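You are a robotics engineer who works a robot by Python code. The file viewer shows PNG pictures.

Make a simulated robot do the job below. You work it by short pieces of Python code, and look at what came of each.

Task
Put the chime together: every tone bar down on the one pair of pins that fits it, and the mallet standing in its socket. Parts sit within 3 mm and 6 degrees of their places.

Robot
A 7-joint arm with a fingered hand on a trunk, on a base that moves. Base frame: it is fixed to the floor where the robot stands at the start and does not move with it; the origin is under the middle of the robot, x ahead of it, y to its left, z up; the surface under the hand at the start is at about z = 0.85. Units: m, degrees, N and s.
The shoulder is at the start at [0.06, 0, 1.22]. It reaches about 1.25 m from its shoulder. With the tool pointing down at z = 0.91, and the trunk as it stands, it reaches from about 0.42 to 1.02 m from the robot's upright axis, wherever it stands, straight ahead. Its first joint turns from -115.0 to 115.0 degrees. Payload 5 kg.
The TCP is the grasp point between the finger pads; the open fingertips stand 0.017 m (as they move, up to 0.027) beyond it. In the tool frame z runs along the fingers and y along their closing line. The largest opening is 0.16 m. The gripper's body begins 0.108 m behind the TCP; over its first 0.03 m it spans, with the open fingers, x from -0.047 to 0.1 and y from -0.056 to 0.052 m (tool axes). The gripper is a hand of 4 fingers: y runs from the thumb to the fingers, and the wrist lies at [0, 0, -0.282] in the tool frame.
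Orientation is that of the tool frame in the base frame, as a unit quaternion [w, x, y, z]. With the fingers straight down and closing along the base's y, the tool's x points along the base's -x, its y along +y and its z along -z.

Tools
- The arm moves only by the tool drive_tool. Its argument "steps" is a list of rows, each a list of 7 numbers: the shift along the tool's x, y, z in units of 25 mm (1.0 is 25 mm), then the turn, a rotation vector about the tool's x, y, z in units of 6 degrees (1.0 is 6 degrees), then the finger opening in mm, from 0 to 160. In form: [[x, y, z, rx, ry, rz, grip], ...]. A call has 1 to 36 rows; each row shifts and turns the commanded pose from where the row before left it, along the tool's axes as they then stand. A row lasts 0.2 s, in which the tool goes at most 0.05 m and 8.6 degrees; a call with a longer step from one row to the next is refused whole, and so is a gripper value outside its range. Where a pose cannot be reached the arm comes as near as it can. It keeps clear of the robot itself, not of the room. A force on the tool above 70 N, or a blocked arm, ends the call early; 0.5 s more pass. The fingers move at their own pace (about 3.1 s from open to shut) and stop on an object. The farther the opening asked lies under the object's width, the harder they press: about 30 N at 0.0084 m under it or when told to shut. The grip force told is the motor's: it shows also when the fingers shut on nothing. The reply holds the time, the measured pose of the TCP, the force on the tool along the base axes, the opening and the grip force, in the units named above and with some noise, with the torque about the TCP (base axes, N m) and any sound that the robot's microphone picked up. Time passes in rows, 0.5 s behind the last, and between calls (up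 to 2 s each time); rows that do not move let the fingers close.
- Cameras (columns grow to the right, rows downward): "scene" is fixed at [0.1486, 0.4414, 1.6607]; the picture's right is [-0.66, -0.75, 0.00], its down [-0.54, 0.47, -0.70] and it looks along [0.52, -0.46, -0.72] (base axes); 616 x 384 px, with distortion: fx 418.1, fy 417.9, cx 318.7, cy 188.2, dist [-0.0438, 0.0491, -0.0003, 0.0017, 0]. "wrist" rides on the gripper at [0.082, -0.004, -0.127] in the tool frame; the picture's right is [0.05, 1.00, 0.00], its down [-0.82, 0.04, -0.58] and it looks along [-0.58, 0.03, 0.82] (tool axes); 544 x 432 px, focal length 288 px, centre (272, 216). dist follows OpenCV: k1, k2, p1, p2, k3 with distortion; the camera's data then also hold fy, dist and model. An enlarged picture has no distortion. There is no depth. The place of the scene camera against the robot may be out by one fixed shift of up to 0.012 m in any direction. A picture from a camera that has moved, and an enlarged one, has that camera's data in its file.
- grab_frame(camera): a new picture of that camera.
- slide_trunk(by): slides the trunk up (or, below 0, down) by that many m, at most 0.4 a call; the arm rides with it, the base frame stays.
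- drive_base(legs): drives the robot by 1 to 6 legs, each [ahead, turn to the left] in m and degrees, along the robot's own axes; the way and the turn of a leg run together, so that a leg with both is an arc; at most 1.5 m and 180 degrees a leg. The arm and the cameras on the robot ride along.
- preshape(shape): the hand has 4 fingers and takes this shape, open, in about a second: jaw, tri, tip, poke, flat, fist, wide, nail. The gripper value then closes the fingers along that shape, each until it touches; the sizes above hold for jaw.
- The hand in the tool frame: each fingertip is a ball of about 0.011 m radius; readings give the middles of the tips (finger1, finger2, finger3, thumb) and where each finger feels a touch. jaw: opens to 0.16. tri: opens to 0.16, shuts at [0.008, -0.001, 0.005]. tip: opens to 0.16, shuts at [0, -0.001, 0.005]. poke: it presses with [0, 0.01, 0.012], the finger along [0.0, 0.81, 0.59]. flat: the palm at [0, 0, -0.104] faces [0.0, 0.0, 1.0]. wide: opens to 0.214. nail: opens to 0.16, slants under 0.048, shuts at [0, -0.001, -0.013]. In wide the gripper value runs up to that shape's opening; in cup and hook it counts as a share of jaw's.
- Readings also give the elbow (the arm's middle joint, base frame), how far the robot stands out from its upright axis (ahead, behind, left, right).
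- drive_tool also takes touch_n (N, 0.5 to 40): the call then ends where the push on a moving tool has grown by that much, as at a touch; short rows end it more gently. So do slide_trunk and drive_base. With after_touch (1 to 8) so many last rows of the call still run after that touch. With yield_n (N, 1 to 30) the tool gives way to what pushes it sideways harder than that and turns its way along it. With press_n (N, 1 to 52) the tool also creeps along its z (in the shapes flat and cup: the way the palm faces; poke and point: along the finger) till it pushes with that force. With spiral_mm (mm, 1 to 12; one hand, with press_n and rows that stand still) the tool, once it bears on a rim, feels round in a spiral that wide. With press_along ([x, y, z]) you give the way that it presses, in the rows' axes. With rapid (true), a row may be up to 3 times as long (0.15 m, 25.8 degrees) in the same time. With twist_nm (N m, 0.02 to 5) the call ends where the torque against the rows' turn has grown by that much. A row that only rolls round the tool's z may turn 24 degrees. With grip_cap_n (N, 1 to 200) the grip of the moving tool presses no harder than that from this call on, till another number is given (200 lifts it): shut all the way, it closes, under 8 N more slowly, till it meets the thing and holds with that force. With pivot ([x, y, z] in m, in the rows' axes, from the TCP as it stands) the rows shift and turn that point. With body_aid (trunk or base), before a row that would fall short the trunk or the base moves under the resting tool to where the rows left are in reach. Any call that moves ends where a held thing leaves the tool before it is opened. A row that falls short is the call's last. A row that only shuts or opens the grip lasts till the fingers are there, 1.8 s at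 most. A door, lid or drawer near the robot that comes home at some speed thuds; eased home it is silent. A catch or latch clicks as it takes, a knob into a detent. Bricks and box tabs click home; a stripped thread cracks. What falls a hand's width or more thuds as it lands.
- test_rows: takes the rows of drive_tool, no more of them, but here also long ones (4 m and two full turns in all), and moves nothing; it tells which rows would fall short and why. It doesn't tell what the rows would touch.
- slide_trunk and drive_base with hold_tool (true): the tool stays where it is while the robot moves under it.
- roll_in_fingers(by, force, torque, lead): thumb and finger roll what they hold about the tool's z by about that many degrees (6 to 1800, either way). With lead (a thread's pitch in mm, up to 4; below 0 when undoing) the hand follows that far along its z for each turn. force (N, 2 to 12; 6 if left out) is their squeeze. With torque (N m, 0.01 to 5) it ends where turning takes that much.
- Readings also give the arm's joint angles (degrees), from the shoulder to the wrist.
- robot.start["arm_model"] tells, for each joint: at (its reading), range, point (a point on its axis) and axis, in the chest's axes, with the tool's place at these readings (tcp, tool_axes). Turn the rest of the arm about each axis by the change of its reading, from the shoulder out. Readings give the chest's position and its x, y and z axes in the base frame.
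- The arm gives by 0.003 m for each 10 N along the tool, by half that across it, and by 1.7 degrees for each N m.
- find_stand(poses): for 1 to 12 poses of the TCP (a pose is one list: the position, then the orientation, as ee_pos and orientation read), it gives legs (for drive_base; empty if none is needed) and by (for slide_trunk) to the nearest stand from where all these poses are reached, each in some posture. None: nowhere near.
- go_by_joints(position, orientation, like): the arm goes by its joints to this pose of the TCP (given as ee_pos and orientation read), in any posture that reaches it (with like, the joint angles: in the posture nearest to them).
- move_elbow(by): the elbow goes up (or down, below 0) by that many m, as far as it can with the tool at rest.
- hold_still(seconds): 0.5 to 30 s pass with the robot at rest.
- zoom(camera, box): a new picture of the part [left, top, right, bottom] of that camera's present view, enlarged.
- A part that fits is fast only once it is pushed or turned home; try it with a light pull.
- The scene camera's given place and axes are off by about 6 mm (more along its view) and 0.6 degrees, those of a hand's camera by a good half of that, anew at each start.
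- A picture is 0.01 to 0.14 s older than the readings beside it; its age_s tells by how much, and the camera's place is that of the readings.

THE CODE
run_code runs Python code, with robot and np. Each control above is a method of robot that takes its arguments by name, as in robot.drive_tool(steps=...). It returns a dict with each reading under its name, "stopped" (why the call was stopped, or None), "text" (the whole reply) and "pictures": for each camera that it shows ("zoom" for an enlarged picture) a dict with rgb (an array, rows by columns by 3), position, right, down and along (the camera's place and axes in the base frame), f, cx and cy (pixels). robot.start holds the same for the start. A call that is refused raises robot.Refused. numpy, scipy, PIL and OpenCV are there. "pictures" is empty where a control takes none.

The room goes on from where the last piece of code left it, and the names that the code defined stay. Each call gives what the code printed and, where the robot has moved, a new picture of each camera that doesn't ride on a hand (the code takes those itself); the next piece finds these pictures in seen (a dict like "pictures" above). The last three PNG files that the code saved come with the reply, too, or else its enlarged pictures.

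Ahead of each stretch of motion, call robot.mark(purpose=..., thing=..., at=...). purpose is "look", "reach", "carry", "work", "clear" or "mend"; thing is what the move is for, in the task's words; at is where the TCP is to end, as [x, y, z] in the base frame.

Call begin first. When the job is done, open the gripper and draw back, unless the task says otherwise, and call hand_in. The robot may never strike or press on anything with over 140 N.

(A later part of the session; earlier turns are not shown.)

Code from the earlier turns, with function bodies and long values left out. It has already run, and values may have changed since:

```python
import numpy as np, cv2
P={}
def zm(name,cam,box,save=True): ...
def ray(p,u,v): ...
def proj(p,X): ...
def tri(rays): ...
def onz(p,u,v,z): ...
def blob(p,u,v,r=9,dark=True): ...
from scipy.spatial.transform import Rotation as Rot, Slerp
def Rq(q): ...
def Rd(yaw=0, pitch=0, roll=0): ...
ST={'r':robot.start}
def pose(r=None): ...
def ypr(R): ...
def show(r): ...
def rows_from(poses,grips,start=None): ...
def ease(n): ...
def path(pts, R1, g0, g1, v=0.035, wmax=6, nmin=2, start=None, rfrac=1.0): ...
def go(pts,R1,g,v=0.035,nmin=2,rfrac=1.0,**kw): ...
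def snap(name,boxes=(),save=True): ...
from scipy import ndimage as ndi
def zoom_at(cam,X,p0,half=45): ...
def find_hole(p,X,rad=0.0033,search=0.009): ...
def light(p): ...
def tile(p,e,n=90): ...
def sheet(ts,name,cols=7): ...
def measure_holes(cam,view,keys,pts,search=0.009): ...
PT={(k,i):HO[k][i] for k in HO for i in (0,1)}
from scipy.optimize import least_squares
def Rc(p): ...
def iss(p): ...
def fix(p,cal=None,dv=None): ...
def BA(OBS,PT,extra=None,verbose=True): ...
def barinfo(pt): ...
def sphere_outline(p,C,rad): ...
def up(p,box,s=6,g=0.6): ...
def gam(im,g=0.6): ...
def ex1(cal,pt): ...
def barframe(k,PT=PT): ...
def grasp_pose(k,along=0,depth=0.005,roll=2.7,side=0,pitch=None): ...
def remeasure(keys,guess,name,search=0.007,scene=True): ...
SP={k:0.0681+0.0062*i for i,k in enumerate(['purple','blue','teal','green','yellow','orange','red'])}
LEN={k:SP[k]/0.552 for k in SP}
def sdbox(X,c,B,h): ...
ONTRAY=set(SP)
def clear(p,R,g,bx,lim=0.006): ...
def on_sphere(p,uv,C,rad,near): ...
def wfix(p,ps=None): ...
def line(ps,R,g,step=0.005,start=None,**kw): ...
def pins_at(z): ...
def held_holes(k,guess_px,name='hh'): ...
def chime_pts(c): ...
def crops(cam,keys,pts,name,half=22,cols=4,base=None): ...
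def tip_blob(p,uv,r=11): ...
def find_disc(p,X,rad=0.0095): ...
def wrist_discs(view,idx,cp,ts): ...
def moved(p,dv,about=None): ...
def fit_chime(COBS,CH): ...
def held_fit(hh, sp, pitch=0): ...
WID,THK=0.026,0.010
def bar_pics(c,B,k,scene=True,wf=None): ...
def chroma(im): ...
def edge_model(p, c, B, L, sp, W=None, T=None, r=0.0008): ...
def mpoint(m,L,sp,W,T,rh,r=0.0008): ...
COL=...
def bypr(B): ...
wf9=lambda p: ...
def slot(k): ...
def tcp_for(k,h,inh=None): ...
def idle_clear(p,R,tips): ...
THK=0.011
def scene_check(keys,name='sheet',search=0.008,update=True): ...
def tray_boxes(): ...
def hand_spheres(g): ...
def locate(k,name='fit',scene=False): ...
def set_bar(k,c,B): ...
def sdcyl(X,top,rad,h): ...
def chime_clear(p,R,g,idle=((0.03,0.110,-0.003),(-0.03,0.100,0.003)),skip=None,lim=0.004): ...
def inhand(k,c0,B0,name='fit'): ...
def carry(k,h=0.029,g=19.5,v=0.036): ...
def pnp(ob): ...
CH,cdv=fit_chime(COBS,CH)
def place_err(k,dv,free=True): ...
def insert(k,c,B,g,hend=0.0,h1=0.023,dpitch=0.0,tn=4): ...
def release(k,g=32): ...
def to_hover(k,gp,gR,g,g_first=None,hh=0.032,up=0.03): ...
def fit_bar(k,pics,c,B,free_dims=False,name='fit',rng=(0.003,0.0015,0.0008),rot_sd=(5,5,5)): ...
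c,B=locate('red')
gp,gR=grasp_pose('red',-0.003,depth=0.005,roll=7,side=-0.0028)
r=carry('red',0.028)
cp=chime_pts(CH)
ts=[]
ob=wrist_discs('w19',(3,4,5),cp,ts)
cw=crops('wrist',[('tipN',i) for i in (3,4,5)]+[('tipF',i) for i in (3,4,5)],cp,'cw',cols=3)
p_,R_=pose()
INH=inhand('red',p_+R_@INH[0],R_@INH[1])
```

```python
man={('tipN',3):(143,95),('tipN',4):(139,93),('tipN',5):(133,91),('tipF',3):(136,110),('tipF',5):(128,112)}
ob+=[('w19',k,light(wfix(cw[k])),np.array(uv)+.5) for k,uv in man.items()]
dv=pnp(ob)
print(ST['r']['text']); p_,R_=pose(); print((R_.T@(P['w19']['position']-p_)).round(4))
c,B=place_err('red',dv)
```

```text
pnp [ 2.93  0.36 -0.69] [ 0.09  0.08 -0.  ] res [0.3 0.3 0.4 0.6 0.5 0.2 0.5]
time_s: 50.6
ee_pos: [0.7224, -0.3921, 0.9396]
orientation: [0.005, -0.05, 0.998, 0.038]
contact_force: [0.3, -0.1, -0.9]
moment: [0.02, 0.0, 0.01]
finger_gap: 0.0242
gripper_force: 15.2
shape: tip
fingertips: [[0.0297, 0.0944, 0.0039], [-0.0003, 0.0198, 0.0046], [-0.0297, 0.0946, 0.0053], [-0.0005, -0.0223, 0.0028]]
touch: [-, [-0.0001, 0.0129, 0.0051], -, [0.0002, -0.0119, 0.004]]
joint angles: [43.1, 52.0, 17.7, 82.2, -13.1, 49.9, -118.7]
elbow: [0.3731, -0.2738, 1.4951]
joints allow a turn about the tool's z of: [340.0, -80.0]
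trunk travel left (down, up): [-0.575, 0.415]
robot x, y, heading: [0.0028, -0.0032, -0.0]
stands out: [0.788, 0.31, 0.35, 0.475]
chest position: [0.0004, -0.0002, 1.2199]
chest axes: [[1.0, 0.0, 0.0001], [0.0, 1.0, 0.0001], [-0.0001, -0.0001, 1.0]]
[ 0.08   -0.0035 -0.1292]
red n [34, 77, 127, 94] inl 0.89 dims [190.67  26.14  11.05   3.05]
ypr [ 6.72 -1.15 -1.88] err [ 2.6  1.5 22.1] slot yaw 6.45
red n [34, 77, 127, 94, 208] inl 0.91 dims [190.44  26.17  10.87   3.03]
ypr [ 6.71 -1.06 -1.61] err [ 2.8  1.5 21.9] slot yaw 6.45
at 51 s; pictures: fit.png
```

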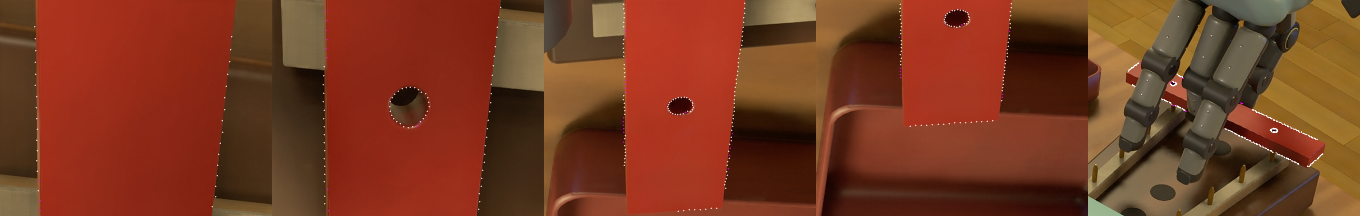

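```python
r=insert('red',c,B,19.5,hend=0.0,h1=0.0228)
snap('w20'); zm('g4','scene',[350,95,450,175])
```

```text
t 52.8 p [ 0.7205 -0.3944  0.9184] ypr [5.3  1.89 6.11] F [-0.6, 3.0, 0.7] M [0.0, 0.02, 0.0] gap 0.0237 gf 15.3 stop None
h reached mm 0.8 xy off [ 0.9 -0.8] [None, [0.0008, 0.0124, 0.0049], None, [-0.0001, -0.0126, 0.0033]]
g4 (385, 616, 3) 2000.6 -82.2 447.9
at 53 s; pictures: scene, w20.png, g4.png
```

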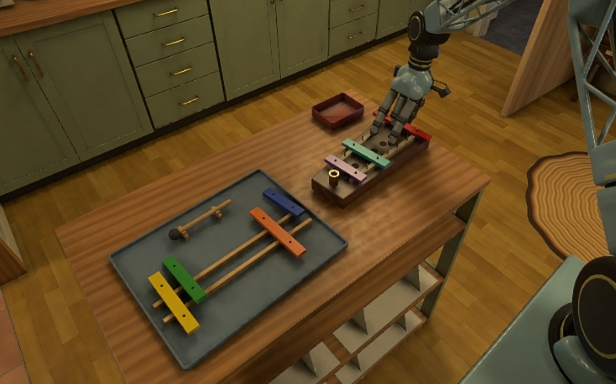

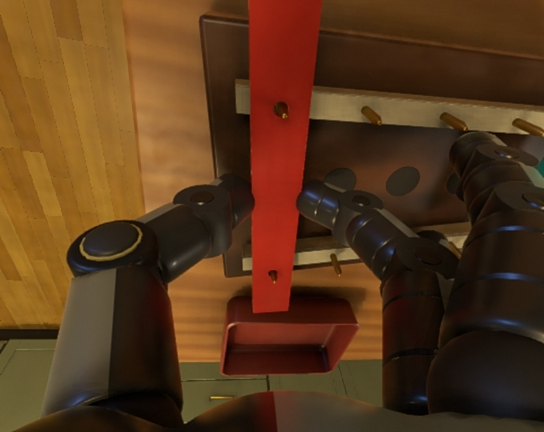

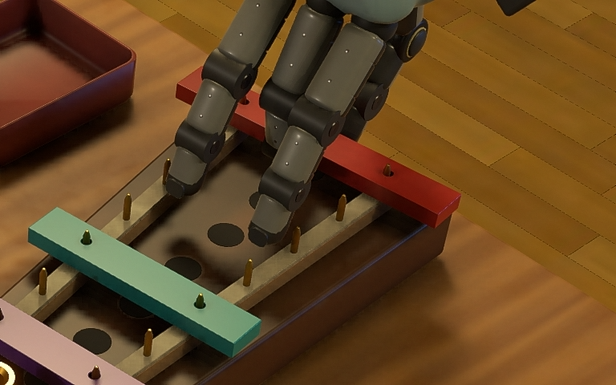

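```python
r=release('red',34)
scene_check(['blue','green','yellow','orange']); 
def green_plan():
    gp,gR=grasp_pose('green',0.0065,depth=0.0048,roll=6,side=-0.002,pitch=-8)
    y=barframe('green')[1][:,1]; z=np.array([0,0,1.])
    return gp,gR,[gp+z*0.016,gp+z*0.0085,gp+z*0.0075+y*0.0035,gp+z*0.0055+y*0.0042,gp+z*0.003+y*0.002,gp]
gp,gR,wp=green_plan()
for x in wp: print(x.round(4),clear(x,gR,0.032,tray_boxes()),'nail',(x+gR@np.array([0.008,-0.033,0.018])).round(4),(x+gR@np.array([-0.008,-0.033,0.018])).round(4))
```

```text
t 54.3 p [ 0.7206 -0.3944  0.9183] ypr [5.29 2.01 6.11] F [-0.2, 0.4, -0.4] M [0.03, 0.01, -0.04] gap 0.0345 gf 0.2 stop None
[[0.0302, 0.1145, -0.0056], [-0.0005, 0.0268, 0.0056], [-0.0303, 0.1157, -0.0087], [0.0007, -0.0281, 0.0046]] None
blue 0 [0.7829 0.0316 0.8699] shift [-0.1 -0. ] ok
blue 1 [0.7086 0.0268 0.8805] shift [-0.   0.1] ok
green 0 [0.7507 0.3317 0.8716] shift [-0. -0.] ok
green 1 [0.6652 0.3297 0.8858] shift [-0.1 -0. ] ok
yellow 0 [0.7169 0.3769 0.88  ] shift [ 0.  -0.1] ok
yellow 1 [0.624  0.3746 0.8804] shift [ 0.  -0.1] ok
orange 0 [0.7272 0.1018 0.88  ] shift [0. 0.] ok
orange 1 [0.6279 0.0983 0.8808] shift [ 0.2 -0. ] ok
[0.7146 0.3293 0.8939] {'finger-yellow': 3.8} nail [0.7044 0.2981 0.8739] [0.7202 0.2985 0.8717]
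[0.7146 0.3293 0.8864] {'thumb-green': 4.4, 'finger-green': 3.7, 'finger-yellow': -1.1} nail [0.7044 0.2981 0.8664] [0.7202 0.2985 0.8642]
[0.7145 0.3328 0.8854] {'thumb-green': 0.9, 'thumb-railF': 5.9, 'finger-yellow': -4.7} nail [0.7043 0.3016 0.8654] [0.7202 0.302  0.8632]
[0.7145 0.3335 0.8834] {'thumb-green': 0.2, 'thumb-railF': 4.9, 'finger-yellow': -6.0} nail [0.7043 0.3023 0.8634] [0.7201 0.3027 0.8612]
[0.7145 0.3313 0.8809] {'thumb-green': 2.4, 'thumb-railF': 3.9, 'finger-green': 4.4, 'finger-yellow': -5.9} nail [0.7043 0.3001 0.8609] [0.7202 0.3005 0.8587]
[0.7146 0.3293 0.8779] {'thumb-green': 4.4, 'thumb-railF': 3.2, 'thumb-floor': 3.8, 'finger-green': 2.4, 'finger-yellow': -6.1} nail [0.7044 0.2981 0.8579] [0.7202 0.2985 0.8557]
at 54 s; pictures: scene, sheet.png
```

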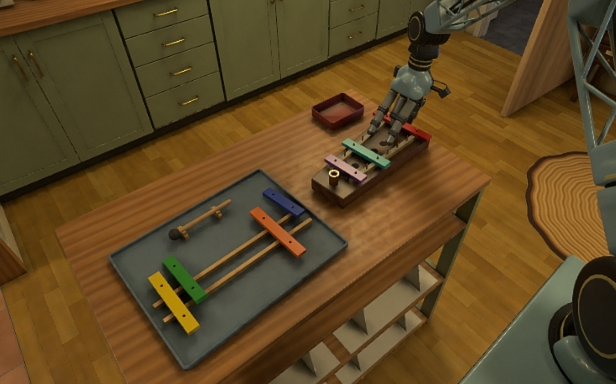

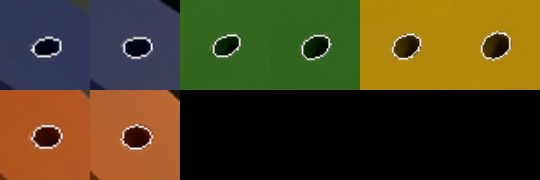

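```python
def green_plan():
    gp,gR=grasp_pose('green',0.0065,depth=0.004,roll=6,side=-0.003,pitch=-7)
    y=barframe('green')[1][:,1]; z=np.array([0,0,1.])
    return gp,gR,[gp+z*0.016,gp+z*0.008,gp+z*0.007+y*0.0035,gp+z*0.005+y*0.0045,gp+z*0.0025+y*0.002,gp]
gp,gR,wp=green_plan()
r=to_hover('green tone bar',gp,gR,34,hh=0.03)
snap('w21'); zm('g5','scene',[330,100,440,200])
c,B=locate('green')
```

```text
t 59.8 p [0.7144 0.3275 0.9052] ypr [ 1.49 -6.81  5.72] F [-0.6, 0.1, -0.1] M [0.0, -0.02, 0.01] gap 0.0352 gf 0.1 stop None
[0.7146 0.3283 0.9087] [[0.0304, 0.1223, -0.0119], [-0.0005, 0.0268, 0.0056], [-0.0301, 0.1256, -0.015], [0.0007, -0.0281, 0.0046]]
g5 (385, 616, 3) 1603.5 52.9 339.6
green n [42, 84, 128, 97] inl 0.85 dims [156.8   26.12  11.05   3.03]
shift mm [ 1.1 -0.4  1.5] ypr [ 1.53 -9.22 -0.12] was [ 1.36 -9.46  0.  ]
at 60 s; pictures: scene, w21.png, g5.png, fit.png
```

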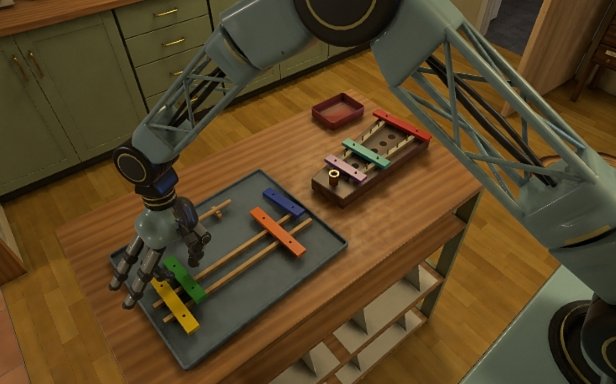

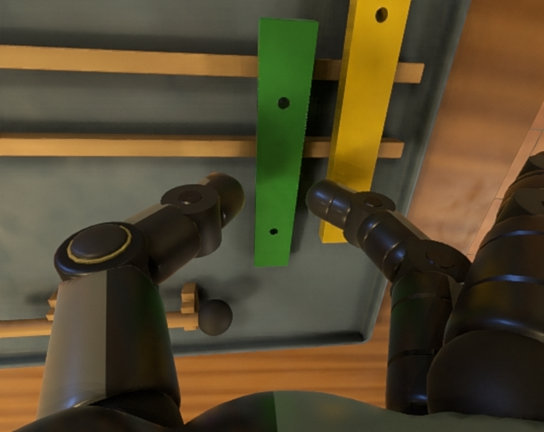

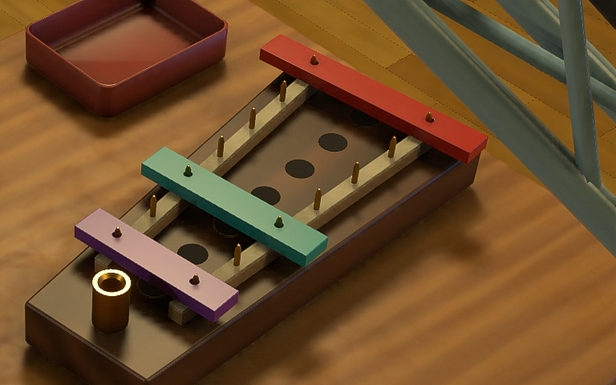

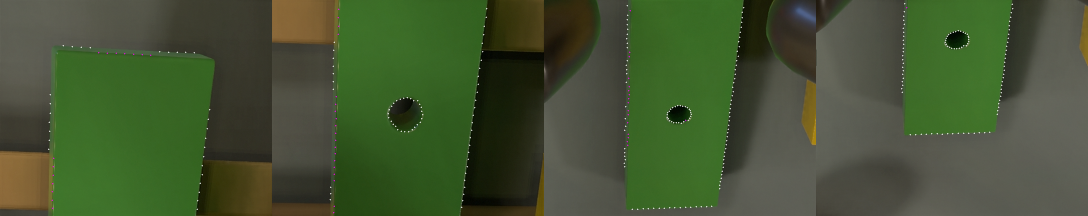

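```python
set_bar('green',c-[0,0,0.0003],B)
gp,gR,wp=green_plan()
r=line(wp+[gp+[0,0,-1e-5]],gR,34,step=0.005,touch_n=7); print(gp.round(4),r['fingertips'],r.get('touch'))
snap('w22')
```

```text
t 61.8 p [0.7159 0.3277 0.8825] ypr [ 1.43 -7.27  6.29] F [0.3, -0.8, -0.1] M [0.04, 0.01, 0.01] gap 0.0342 gf 0.1 stop None
[0.7157 0.3279 0.88  ] [[0.0304, 0.1223, -0.0119], [-0.001, 0.0277, 0.0068], [-0.0301, 0.1256, -0.015], [0.0007, -0.0281, 0.0046]] [None, [0.0002, 0.0433, 0.0067], None, None]
at 62 s; pictures: scene, w22.png
```

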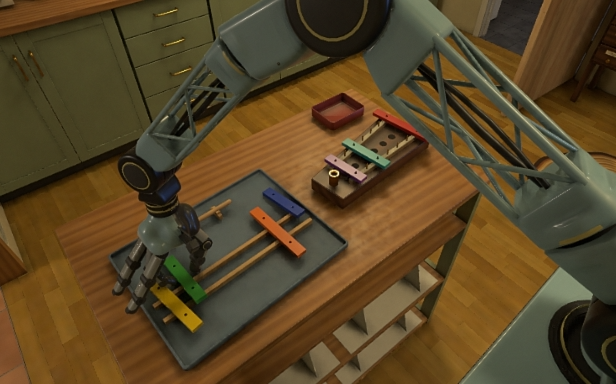

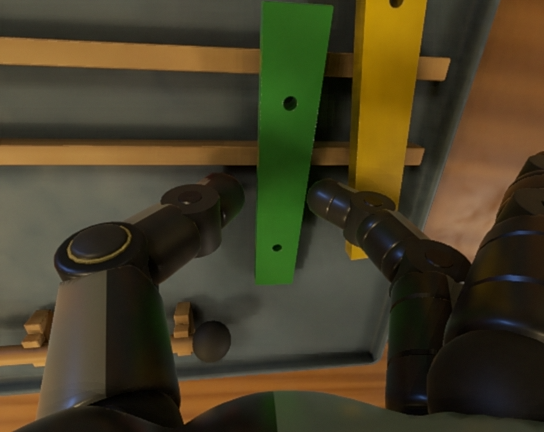

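```python
c,B=locate('green'); set_bar('green',c,B)
gp,gR,wp=green_plan(); p_,R_=pose(); d=gp-p_; print('left to go mm',(d*1000).round(1))
dz=float(np.clip(-d[2],0,0.003))
r=robot.drive_tool(steps=[[0,0,dz/0.025,0,0,0,34],[0,0,0,0,0,0,19.5]]); ST['r']=r; show(r); print(r['fingertips'],r.get('touch'))
c0,B0=barframe('green'); INH=inhand('green',c0-B0[:,1]*0.003,B0)
snap('w23')
```

```text
green n [32, 70, 109, 88] inl 0.98 dims [156.87  26.12  11.07   3.03]
shift mm [-1.2 -0.4  0.7] ypr [ 1.43 -9.41 -0.14] was [ 1.53 -9.22 -0.  ]
left to go mm [-1.4 -0.1 -1.8]
t 63.1 p [0.7161 0.3285 0.8776] ypr [ 1.43 -7.27  6.29] F [-0.4, 0.4, -0.2] M [0.0, -0.03, 0.02] gap 0.0245 gf 18.5 stop None
[[0.0302, 0.1132, -0.0051], [-0.0003, 0.0203, 0.0049], [-0.0298, 0.1156, -0.0063], [0.0004, -0.0239, 0.0029]] [None, [-0.0006, 0.0123, 0.0051], None, [0.0001, -0.0134, 0.004]]
green n [28, 74, 105, 90] inl 0.91 dims [157.44  25.98  10.99   3.02]
in tool [ 0.0083 -0.0013 -0.0013] bar ypr [ 0.75 -7.09  2.21] hand [ 1.43 -7.27  6.29]
at 63 s; pictures: scene, fit.png, w23.png
```

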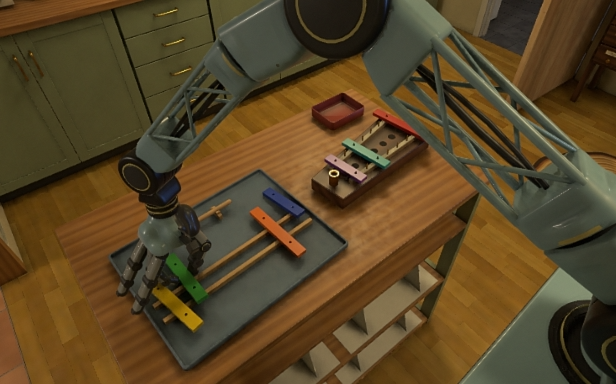

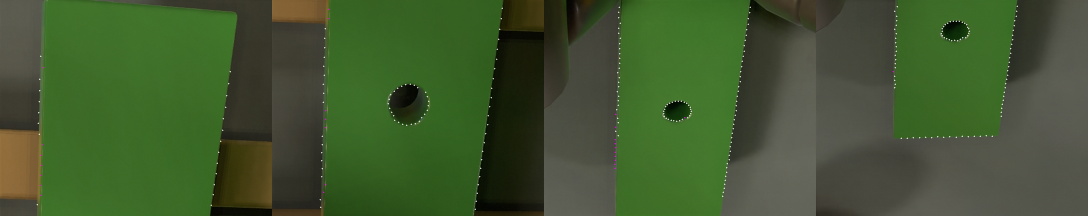

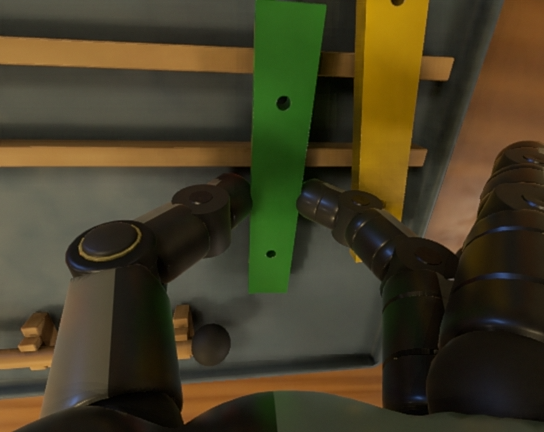

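```python
r=carry('green',0.031); ONTRAY.discard('green')
snap('w24')
cp=chime_pts(CH); ts=[]
ob=wrist_discs('w24',(4,5),cp,ts)
cw=crops('wrist',[('tipN',i) for i in (0,1,2,4,5,6)]+[('tipF',i) for i in (2,6)],cp,'cw',cols=4)
p_,R_=pose(); INH=inhand('green',p_+R_@INH[0],R_@INH[1])
```

```text
t 67.6 p [ 0.7202 -0.2658  0.9507] ypr [ 6.89 -0.24  3.69] F [0.4, 0.1, -1.0] M [0.02, 0.01, 0.03] gap 0.0236 gf 15.4 stop None
[ 0.7199 -0.266   0.9455] [ 7.12 -0.21  3.99] [[0.0302, 0.1017, 0.0021], [0.0004, 0.0195, 0.0063], [-0.0303, 0.0946, 0.0057], [0.0004, -0.0239, 0.0029]] [None, [-0.0002, 0.0116, 0.0048], None, [-0.0005, -0.0143, 0.0046]]
w24 4 [ 0.3 -0.6  0. ] 0.36 11.04 70
w24 5 [ 0.3 -0.9  0. ] 0.32 11.03 68
green n [32, 76, 104, 89] inl 0.94 dims [157.05  26.    11.     3.02]
in tool [ 0.008  -0.0013 -0.0004] bar ypr [ 6.2   1.91 -1.8 ] hand [ 6.89 -0.24  3.69]
at 68 s; pictures: scene, w24.png, cw.png, fit.png
```

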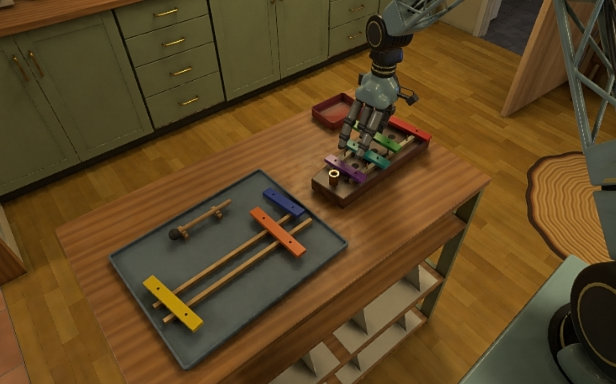

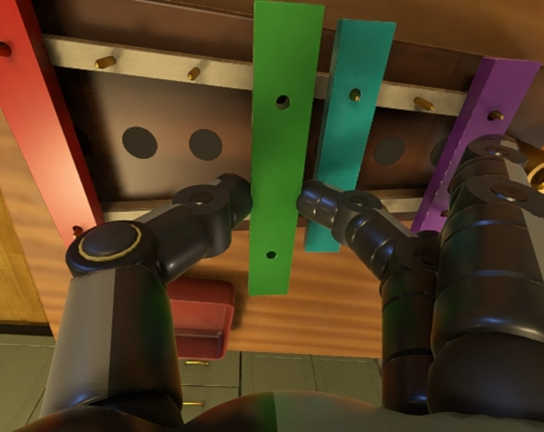

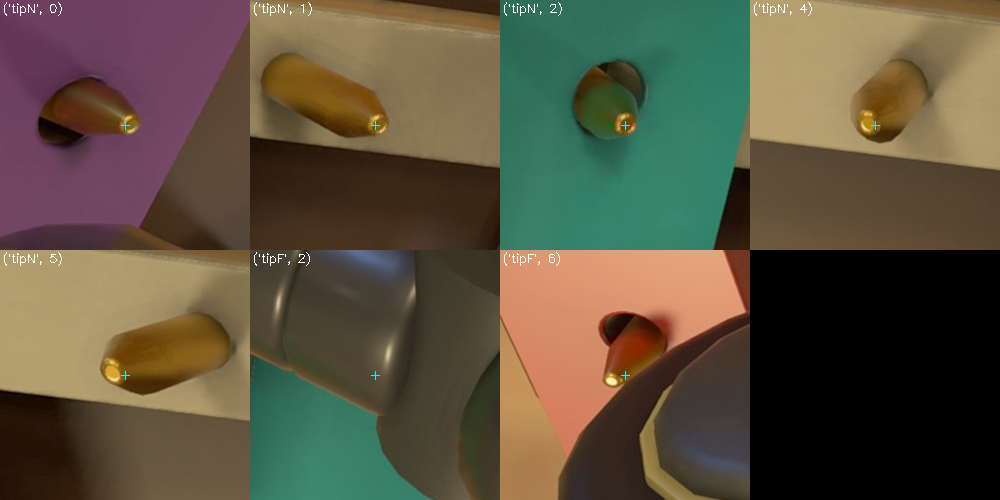

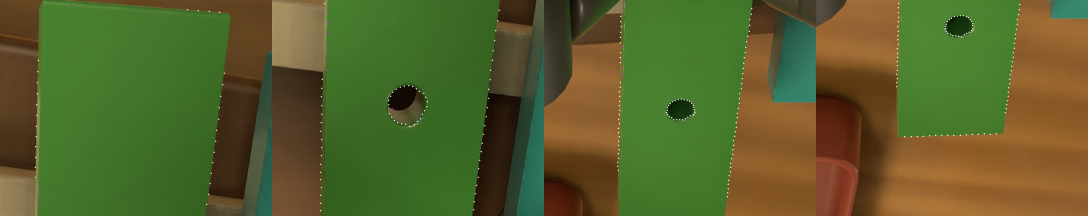

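```python
man={('tipN',0):(131,124),('tipN',1):(130,124),('tipN',2):(126,125),('tipN',4):(117,123),('tipN',5):(112,122),('tipF',6):(111,130)}
ob+=[('w24',k,light(wfix(cw[k])),np.array(uv)+.5) for k,uv in man.items()]
dv=pnp(ob)
c,B=place_err('green',dv)
p_,R_=pose(); inh=(R_.T@(c-p_-dv[:3]),R_.T@B)
for h in (0.016,0.012,0.008): print(h,chime_clear(*tcp_for('green',h,inh),0.0236,idle=(ST['r']['fingertips'][0],ST['r']['fingertips'][2])))
```

```text
pnp [ 0.59  0.21 -1.2 ] [0.06 0.09 0.03] res [0.4 0.2 0.6 1.  0.7 0.6 0.7 1.4]
green n [33, 76, 103, 86] inl 0.95 dims [156.98  25.99  11.     3.02]
ypr [ 6.22  1.85 -1.75] err [ 0.9  0.7 34. ] slot yaw 6.45
green n [34, 76, 103, 86, 161] inl 0.95 dims [157.23  26.02  11.05   3.02]
ypr [ 6.22  1.84 -1.75] err [ 1.   0.8 33.8] slot yaw 6.45
0.016 {'finger-teal': 3.5, 'idle-pinF1': 3.8}
0.012 {'finger-teal': 0.0, 'idle-pinF1': 1.5}
0.008 {'finger-teal': -2.9, 'idle-pinF1': 0.4}
at 68 s; pictures: fit.png
```

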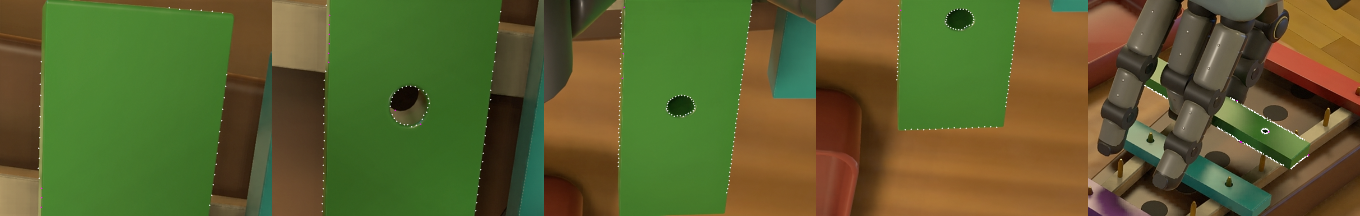

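```python
r=insert('green',c,B,19.5,hend=0.0095,h1=0.0235,tn=3)
snap('w25'); zm('g4','scene',[335,110,425,185])
def bar_now(k,name='fit'):
    p_,R_=pose(); c0=p_+R_@INH[0]; B0=R_@INH[1]
    pics=bar_pics(c0,B0,k); c,B,d=fit_bar(k,pics[-1:],c0,B0,name=name,rng=(0.003,0.0015,0.001),rot_sd=(1,1,1)); print('scene: err',((c-slot(k)[0])*1000).round(1),bypr(B))
    c,B,d=fit_bar(k,pics[:-1],c0,B0,name=name,rng=(0.002,0.001)); print('wrist: err',((c-slot(k)[0])*1000).round(1),bypr(B))
bar_now('green')
```

```text
t 70.1 p [ 0.7192 -0.267   0.9269] ypr [ 7.32 -1.83  5.52] F [1.6, -1.5, -0.6] M [-0.02, -0.06, 0.0] gap 0.0237 gf 16.2 stop stopped in row 9: the force on the tool changed by as much as was asked; the commanded pose now lies on the row's line, as far along as the tool got
h reached mm 10.2 xy off [ 0.  -0.4] [None, [0.0001, 0.0139, 0.0053], None, [-0.0005, -0.0139, 0.0038]]
g4 (385, 616, 3) 2139.8 -6.4 401.3
green n [154] inl 0.95 dims [156.74  26.02  11.11   2.94]
scene: err [-2.7  2.  13.4] [ 6.17  0.32 -0.52]
green n [29, 73, 105, 87] inl 0.92 dims [157.64  25.93  10.99   3.03]
wrist: err [-0.5 -1.3 12.3] [6.89 0.04 1.36]
at 70 s; pictures: scene, w25.png, g4.png, fit.png
```

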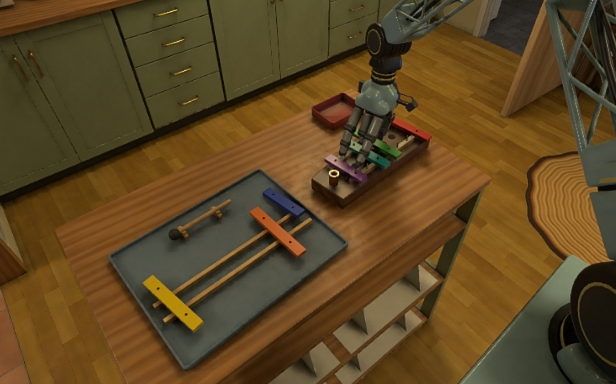

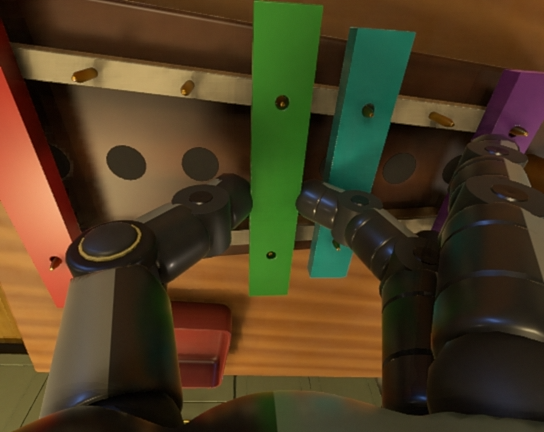

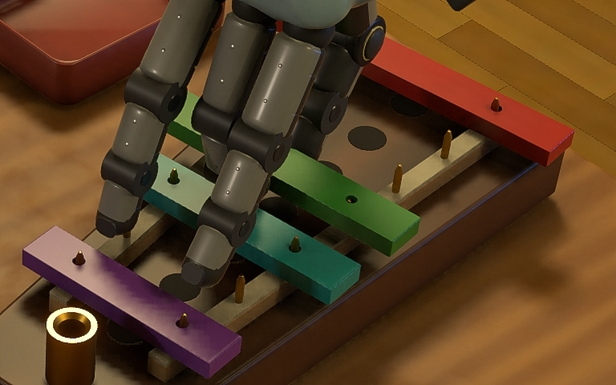

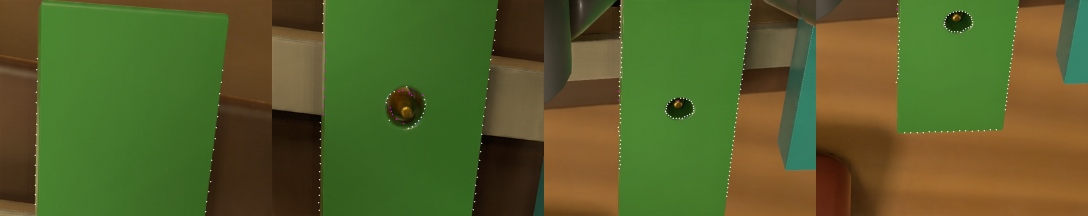

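```python
r=release('green',29.5)
snap('w26'); zm('g4','scene',[335,110,425,185])
scene_check(['blue','orange'])
q=fix(robot.grab_frame(camera='scene')['pictures']['scene'])
PT[('yellow',0)]=onz(q,158.5,289,0.8802); PT[('yellow',1)]=onz(q,185,314.5,0.8802)
scene_check(['yellow']); barinfo(PT)
```

```text
t 71.2 p [ 0.7172 -0.2653  0.9277] ypr [ 7.32 -1.83  5.52] F [-0.3, -2.1, 1.0] M [-0.01, 0.01, -0.04] gap 0.031 gf 0.0 stop None
[[0.0302, 0.1062, -0.0003], [-0.0006, 0.021, 0.0049], [-0.03, 0.1009, 0.0024], [0.0003, -0.0272, 0.0028]] [None, [-0.0009, 0.0275, 0.012], None, None]
g4 (385, 616, 3) 2139.8 -6.4 401.3
blue 0 [0.7829 0.0316 0.8699] shift [ 0. -0.] ok
blue 1 [0.7087 0.0267 0.8805] shift [ 0.  -0.1] ok
orange 0 [0.7272 0.1019 0.88  ] shift [0. 0.] ok
orange 1 [0.6278 0.0983 0.8808] shift [-0.2 -0. ] ok
yellow 0 [0.7155 0.3858 0.8802] shift [1.6 0.2] ok
yellow 1 [0.6242 0.3701 0.8802] shift [-1.  -1.5] ok
blue [0.7458 0.0292 0.8752] sp 0.0751 yaw 3.8 pitch -8.18
orange [0.6775 0.1001 0.8804] sp 0.0995 yaw 2.07 pitch -0.48
teal [0.625  0.1535 0.8775] sp 0.0805 yaw 2.26 pitch 8.82
purple [0.7398 0.2191 0.8767] sp 0.0681 yaw 1.09 pitch -7.99
red [0.6742 0.2717 0.8816] sp 0.1053 yaw 14.87 pitch 0.0
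green [0.7078 0.3299 0.8807] sp 0.0867 yaw 1.43 pitch -9.41
yellow [0.6698 0.3779 0.8802] sp 0.0926 yaw 9.76 pitch -0.0
at 71 s; pictures: scene, w26.png, g4.png, sheet.png
```

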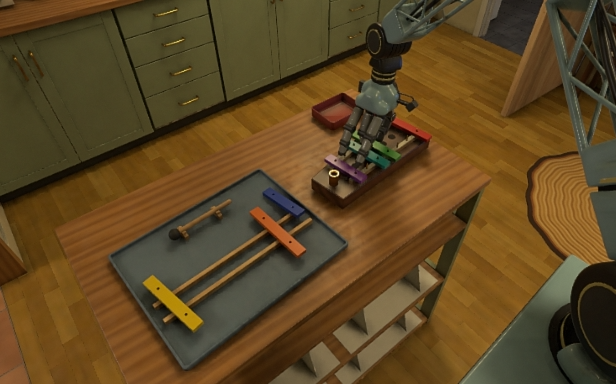

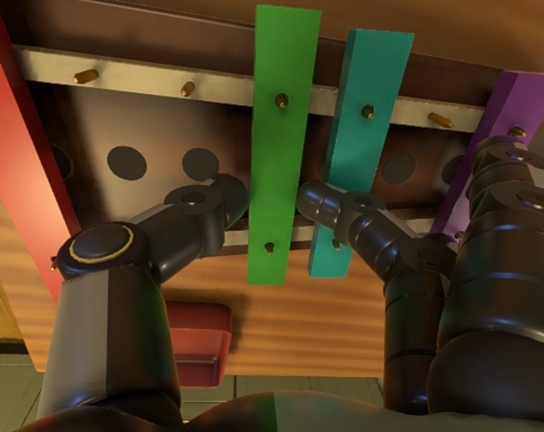

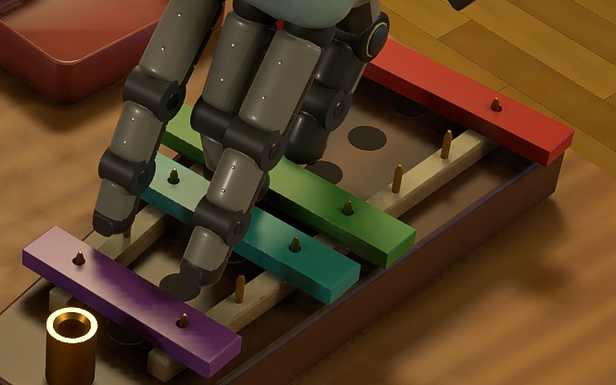

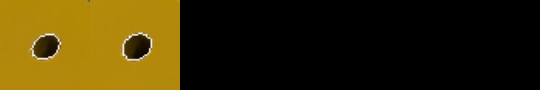

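```python
gp,gR=grasp_pose('yellow',-0.001,depth=0.0045,roll=5.5)
print(clear(gp,gR,0.034,tray_boxes()))
r=to_hover('yellow tone bar',gp,gR,34,29.5,hh=0.03,up=0.024)
snap('w27'); zm('g5','scene',[330,100,440,200])
c,B=locate('yellow')
```

```text
{'thumb-yellow': 3.4, 'thumb-railF': 3.7, 'finger-yellow': 5.4, 'finger-railN': 4.0}
t 76.1 p [0.6692 0.3773 0.9119] ypr [9.88 0.03 5.64] F [0.3, -0.5, 0.8] M [0.0, -0.02, -0.02] gap 0.0344 gf 0.0 stop None
[0.669  0.3783 0.9108] [[0.0306, 0.1236, -0.0149], [-0.0003, 0.0284, 0.0054], [-0.0299, 0.1218, -0.0121], [-0.0011, -0.0287, 0.0046]]
g5 (385, 616, 3) 1603.5 52.9 339.6
yellow n [46, 85, 131, 95] inl 0.78 dims [167.88  25.99  10.99   3.08]
shift mm [ 0.4 -0.2  1.4] ypr [ 9.76 -0.24  1.77] was [ 9.76 -0.   -0.  ]
at 76 s; pictures: scene, w27.png, g5.png, fit.png
```

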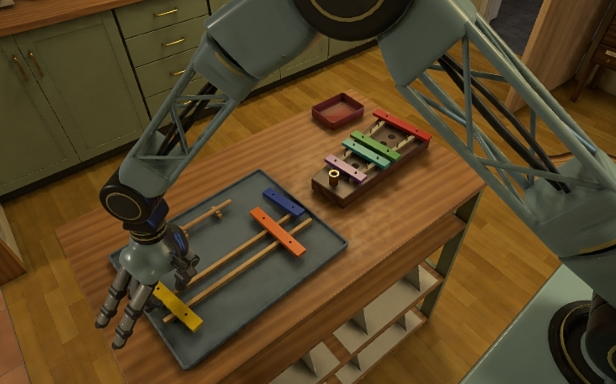

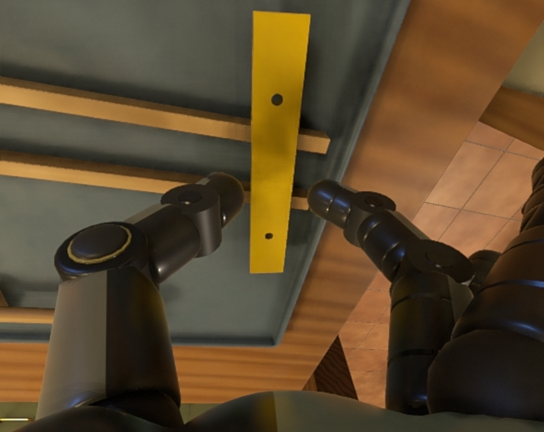

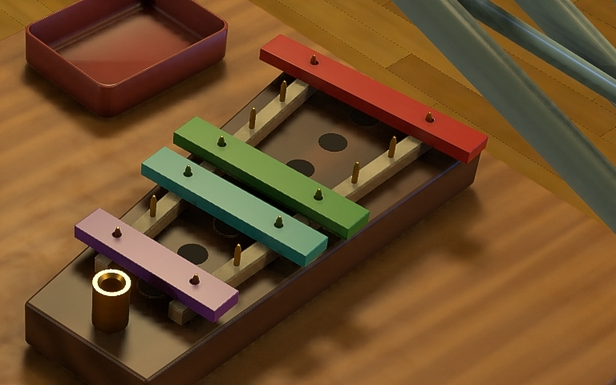

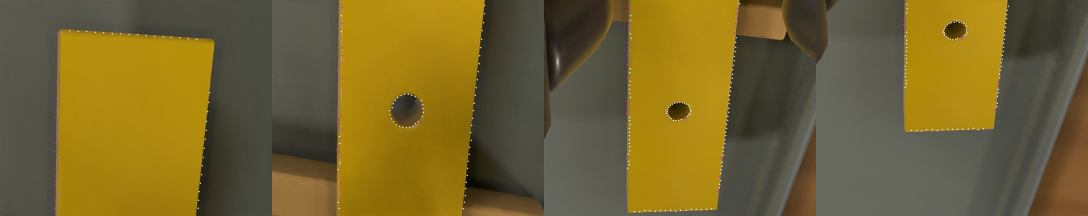

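```python
set_bar('yellow',c,Rot.from_euler('z',9.76,degrees=True).as_matrix())
def pick(k,gp,gR,g=34):
    r=line([gp+[0,0,0.016],gp],gR,g,touch_n=5); print(gp.round(4),r['fingertips'],r.get('touch'))
    if r['stopped'] is None or abs(r['ee_pos'][2]-gp[2])<0.002:
        r=robot.drive_tool(steps=[[0,0,0,0,0,0,19.5]]); ST['r']=r; show(r); print(r['fingertips'],r.get('touch'))
        return inhand(k,*barframe(k))
gp,gR=grasp_pose('yellow',-0.001,depth=0.0043,roll=5.5)
INH=pick('yellow',gp,gR)
snap('w28')
```

```text
t 77.9 p [0.6711 0.3778 0.8809] ypr [9.88 0.03 5.64] F [0.0, -0.6, -0.2] M [-0.01, 0.04, 0.01] gap 0.0344 gf 0.2 stop None
[0.6694 0.3781 0.8824] [[0.0306, 0.1236, -0.0149], [-0.0003, 0.0284, 0.0054], [-0.0299, 0.1218, -0.0121], [-0.0011, -0.0287, 0.0046]] None
t 79.2 p [0.6708 0.3778 0.8807] ypr [9.87 0.13 5.51] F [-0.6, 0.3, 0.2] M [0.03, -0.02, 0.02] gap 0.0233 gf 14.2 stop None
[[0.0301, 0.1125, -0.0059], [0.0, 0.0198, 0.0055], [-0.0299, 0.1089, -0.0023], [0.0004, -0.0229, 0.0026]] [None, [-0.0006, 0.012, 0.0045], None, [0.0006, -0.0137, 0.0041]]
yellow n [40, 77, 111, 91] inl 0.89 dims [167.95  26.03  11.     3.06]
in tool [-0.0005 -0.0013 -0.0011] bar ypr [ 9.89 -0.22  2.  ] hand [9.87 0.13 5.51]
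at 79 s; pictures: scene, fit.png, w28.png
```

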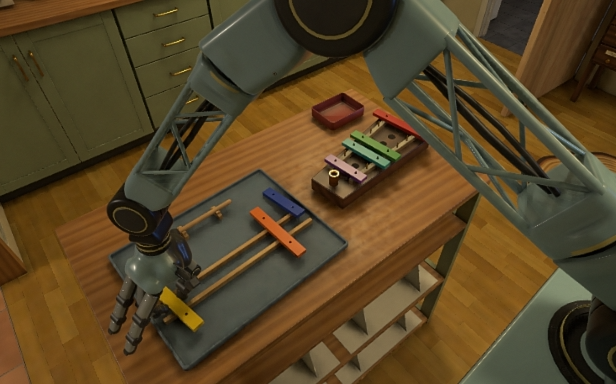

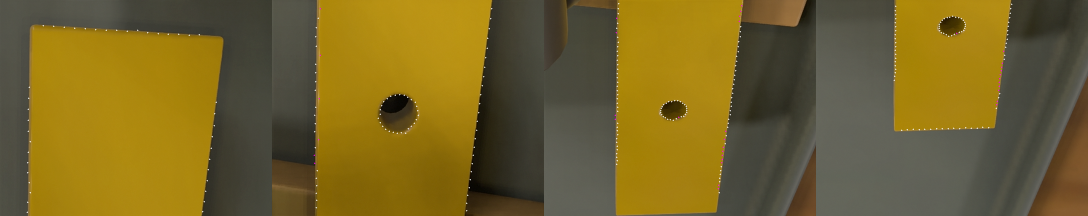

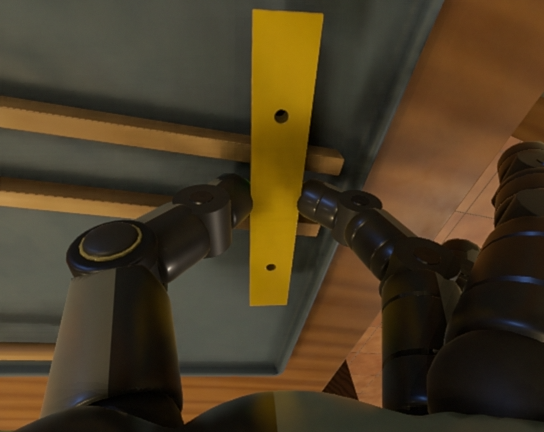

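```python
INH=(INH[0],INH[1]@Rot.from_euler('x',-1.5,degrees=True).as_matrix())
r=carry('yellow',0.030); ONTRAY.discard('yellow')
snap('w29')
cp=chime_pts(CH); ts=[]
ob=wrist_discs('w29',(5,),cp,ts)
cw=crops('wrist',[('tipN',i) for i in (1,2,3,5,6)]+[('tipF',i) for i in (3,5,6)],cp,'cw',cols=4)
p_,R_=pose(); INH=inhand('yellow',p_+R_@INH[0],R_@INH[1])
```

```text
t 84.3 p [ 0.7127 -0.3084  0.9469] ypr [6.42 0.17 5.04] F [-0.7, -0.9, -1.0] M [0.0, -0.03, -0.01] gap 0.0221 gf 9.1 stop None
[ 0.716  -0.3088  0.9448] [6.44 0.35 5.02] [[0.0314, 0.0952, 0.0052], [0.0, 0.0198, 0.0055], [-0.0301, 0.096, 0.0037], [0.0002, -0.0243, 0.0044]] [None, [-0.0002, 0.0123, 0.0061], None, [-0.0003, -0.0143, 0.0048]]
w29 5 [-0.3 -0.4  0. ] 0.33 10.96 67
yellow n [40, 77, 125, 90] inl 0.89 dims [168.21  26.19  11.06   3.07]
in tool [-0.0008 -0.001   0.0001] bar ypr [ 6.33 -0.05 -0.76] hand [6.42 0.17 5.04]
at 84 s; pictures: scene, w29.png, cw.png, fit.png
```

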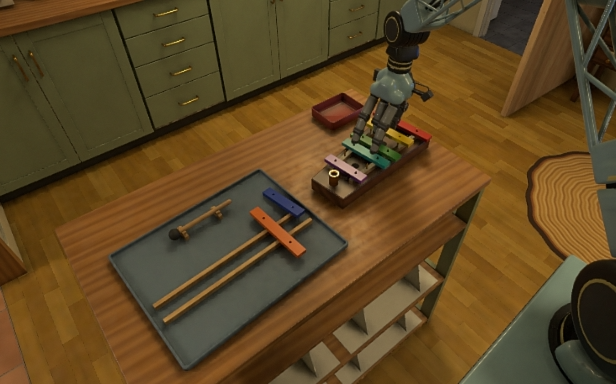

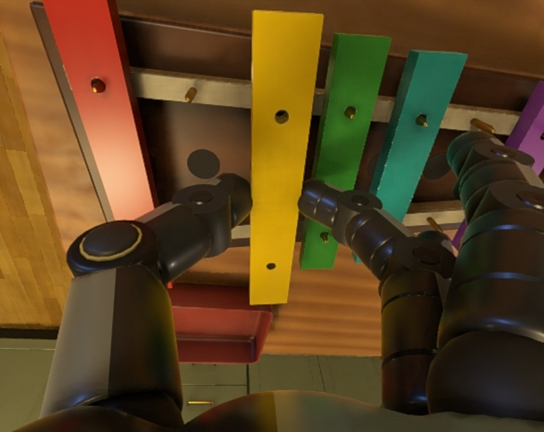

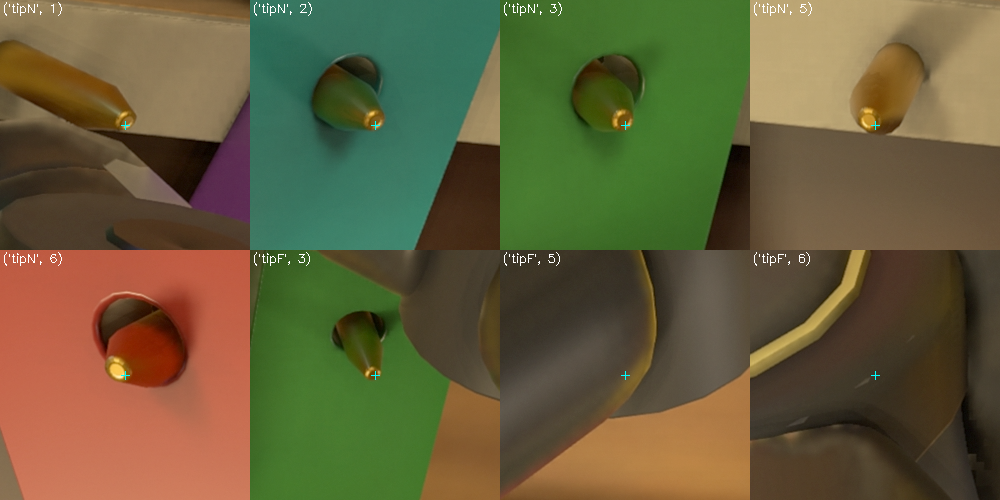

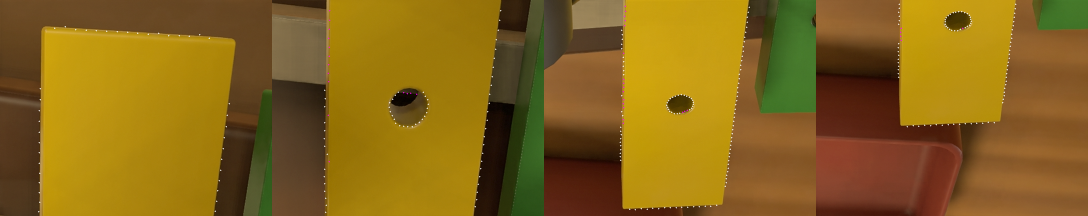

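```python
man={('tipN',1):(125,119),('tipN',2):(124,119),('tipN',3):(122,119),('tipN',5):(119,120),('tipN',6):(117,119),('tipF',3):(123,123)}
ob+=[('w29',k,light(wfix(cw[k])),np.array(uv)+.5) for k,uv in man.items()]
dv=pnp(ob)
c,B=place_err('yellow',dv)
```

```text
pnp [ 0.6   0.45 -0.15] [ 0.02  0.05 -0.05] res [0.1 0.3 0.3 0.3 0.7 0.4 0.7]
yellow n [40, 77, 126, 90] inl 0.83 dims [168.47  26.09  11.     3.07]
ypr [ 6.29 -0.09  0.3 ] err [-2.3  1.3 30.6] slot yaw 6.45
yellow n [39, 78, 126, 90, 165] inl 0.84 dims [168.1   26.06  10.91   3.02]
ypr [ 6.38 -0.43 -0.29] err [-2.5  1.2 31.3] slot yaw 6.45
at 84 s; pictures: fit.png
```

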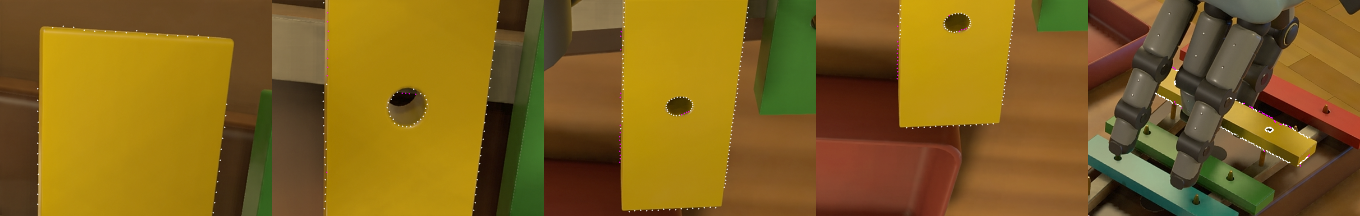

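```python
c=c+np.array([0.0007,-0.0002,0])
r=insert('yellow',c,B,19.5,hend=0.010,h1=0.0235,tn=3)
snap('w30'); zm('g4','scene',[340,105,430,180])
bar_now('yellow')
```

```text
t 86.7 p [ 0.7153 -0.3099  0.9272] ypr [6.4  0.63 5.13] F [-0.8, -0.8, -1.1] M [-0.01, -0.01, 0.0] gap 0.0222 gf 9.6 stop stopped in row 8: the force on the tool changed by as much as was asked; the commanded pose now lies on the row's line, as far along as the tool got
h reached mm 11.6 xy off [ 0.8 -0.5] [None, [-0.0003, 0.0131, 0.0059], None, [-0.0002, -0.014, 0.0049]]
g4 (385, 616, 3) 2137.4 -31.8 426.8
yellow n [160] inl 0.74 dims [168.03  26.01  10.91   2.97]
scene: err [ 4.3 -7.   5.5] [ 6.84  0.09 -0.97]
yellow n [40, 77, 125, 90] inl 0.9 dims [168.5   26.11  11.     3.06]
wrist: err [-0.4 -0.8 11.5] [6.47 0.01 0.62]
at 87 s; pictures: scene, w30.png, g4.png, fit.png
```

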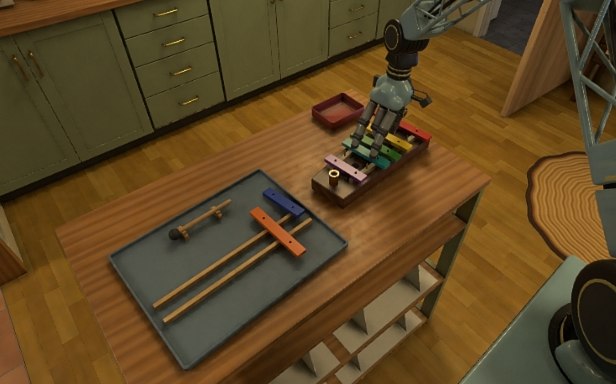

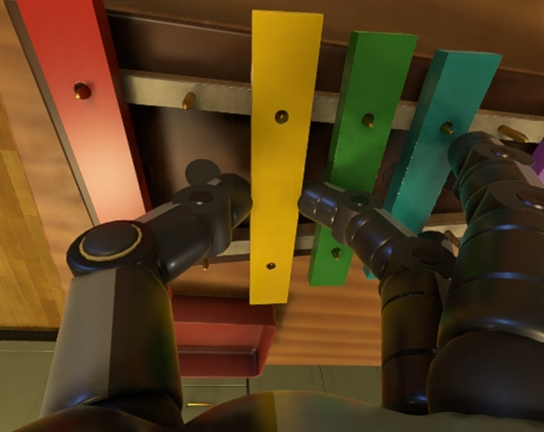

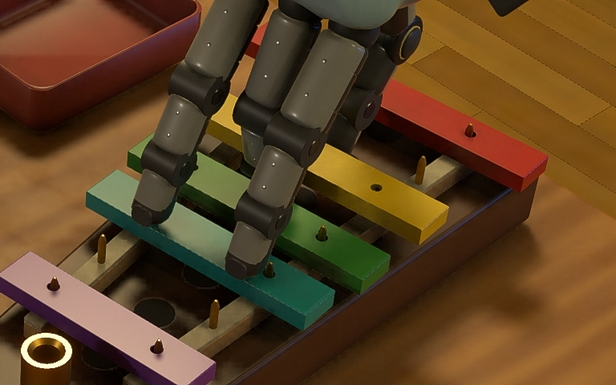

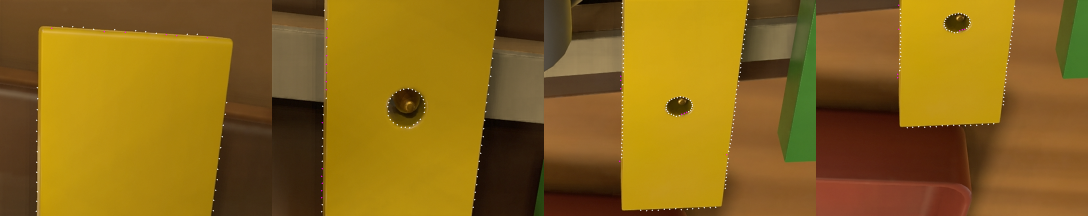

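```python
r=release('yellow',29.5)
p=zm('g4','scene',[340,105,430,180])
scene_check(['blue','orange'])
c0,B0=slot('yellow'); pics=bar_pics(c0,B0,'yellow',scene=False); c,B,d=fit_bar('yellow',pics,c0,B0); print('err',((c-c0)*1000).round(1),bypr(B))
if abs(c[2]-c0[2])<0.003:
    gp,gR=grasp_pose('orange',-0.002,depth=0.0038,roll=2.5)
    print(clear(gp,gR,0.034,tray_boxes()))
    r=to_hover('orange tone bar',gp,gR,34,29.5,hh=0.03,up=0.024)
    snap('w31'); zm('g5','scene',[330,100,440,200])
    c,B=locate('orange')
```

```text
t 88.0 p [ 0.7148 -0.3112  0.9281] ypr [6.4  0.63 5.13] F [0.5, -2.1, 2.0] M [-0.01, -0.02, -0.02] gap 0.0292 gf 0.2 stop None
[[0.0314, 0.0952, 0.0052], [0.0001, 0.0221, 0.005], [-0.0301, 0.096, 0.0037], [-0.0008, -0.027, 0.004]] [None, [0.0, 0.0262, 0.0111], None, None]
g4 (385, 616, 3) 2137.4 -31.8 426.8
blue 0 [0.7829 0.0317 0.8699] shift [-0.  0.] ok
blue 1 [0.7087 0.0268 0.8805] shift [0.  0.1] ok
orange 0 [0.7272 0.1019 0.88  ] shift [-0. -0.] ok
orange 1 [0.6279 0.0983 0.8808] shift [0.1 0. ] ok
yellow n [39, 75, 121, 101] inl 0.99 dims [168.15  26.19  11.     2.99]
err [-0.7 -2.9  9.8] [ 6.45 -0.03  8.83]
at 88 s; pictures: scene, g4.png, sheet.png, fit.png
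```

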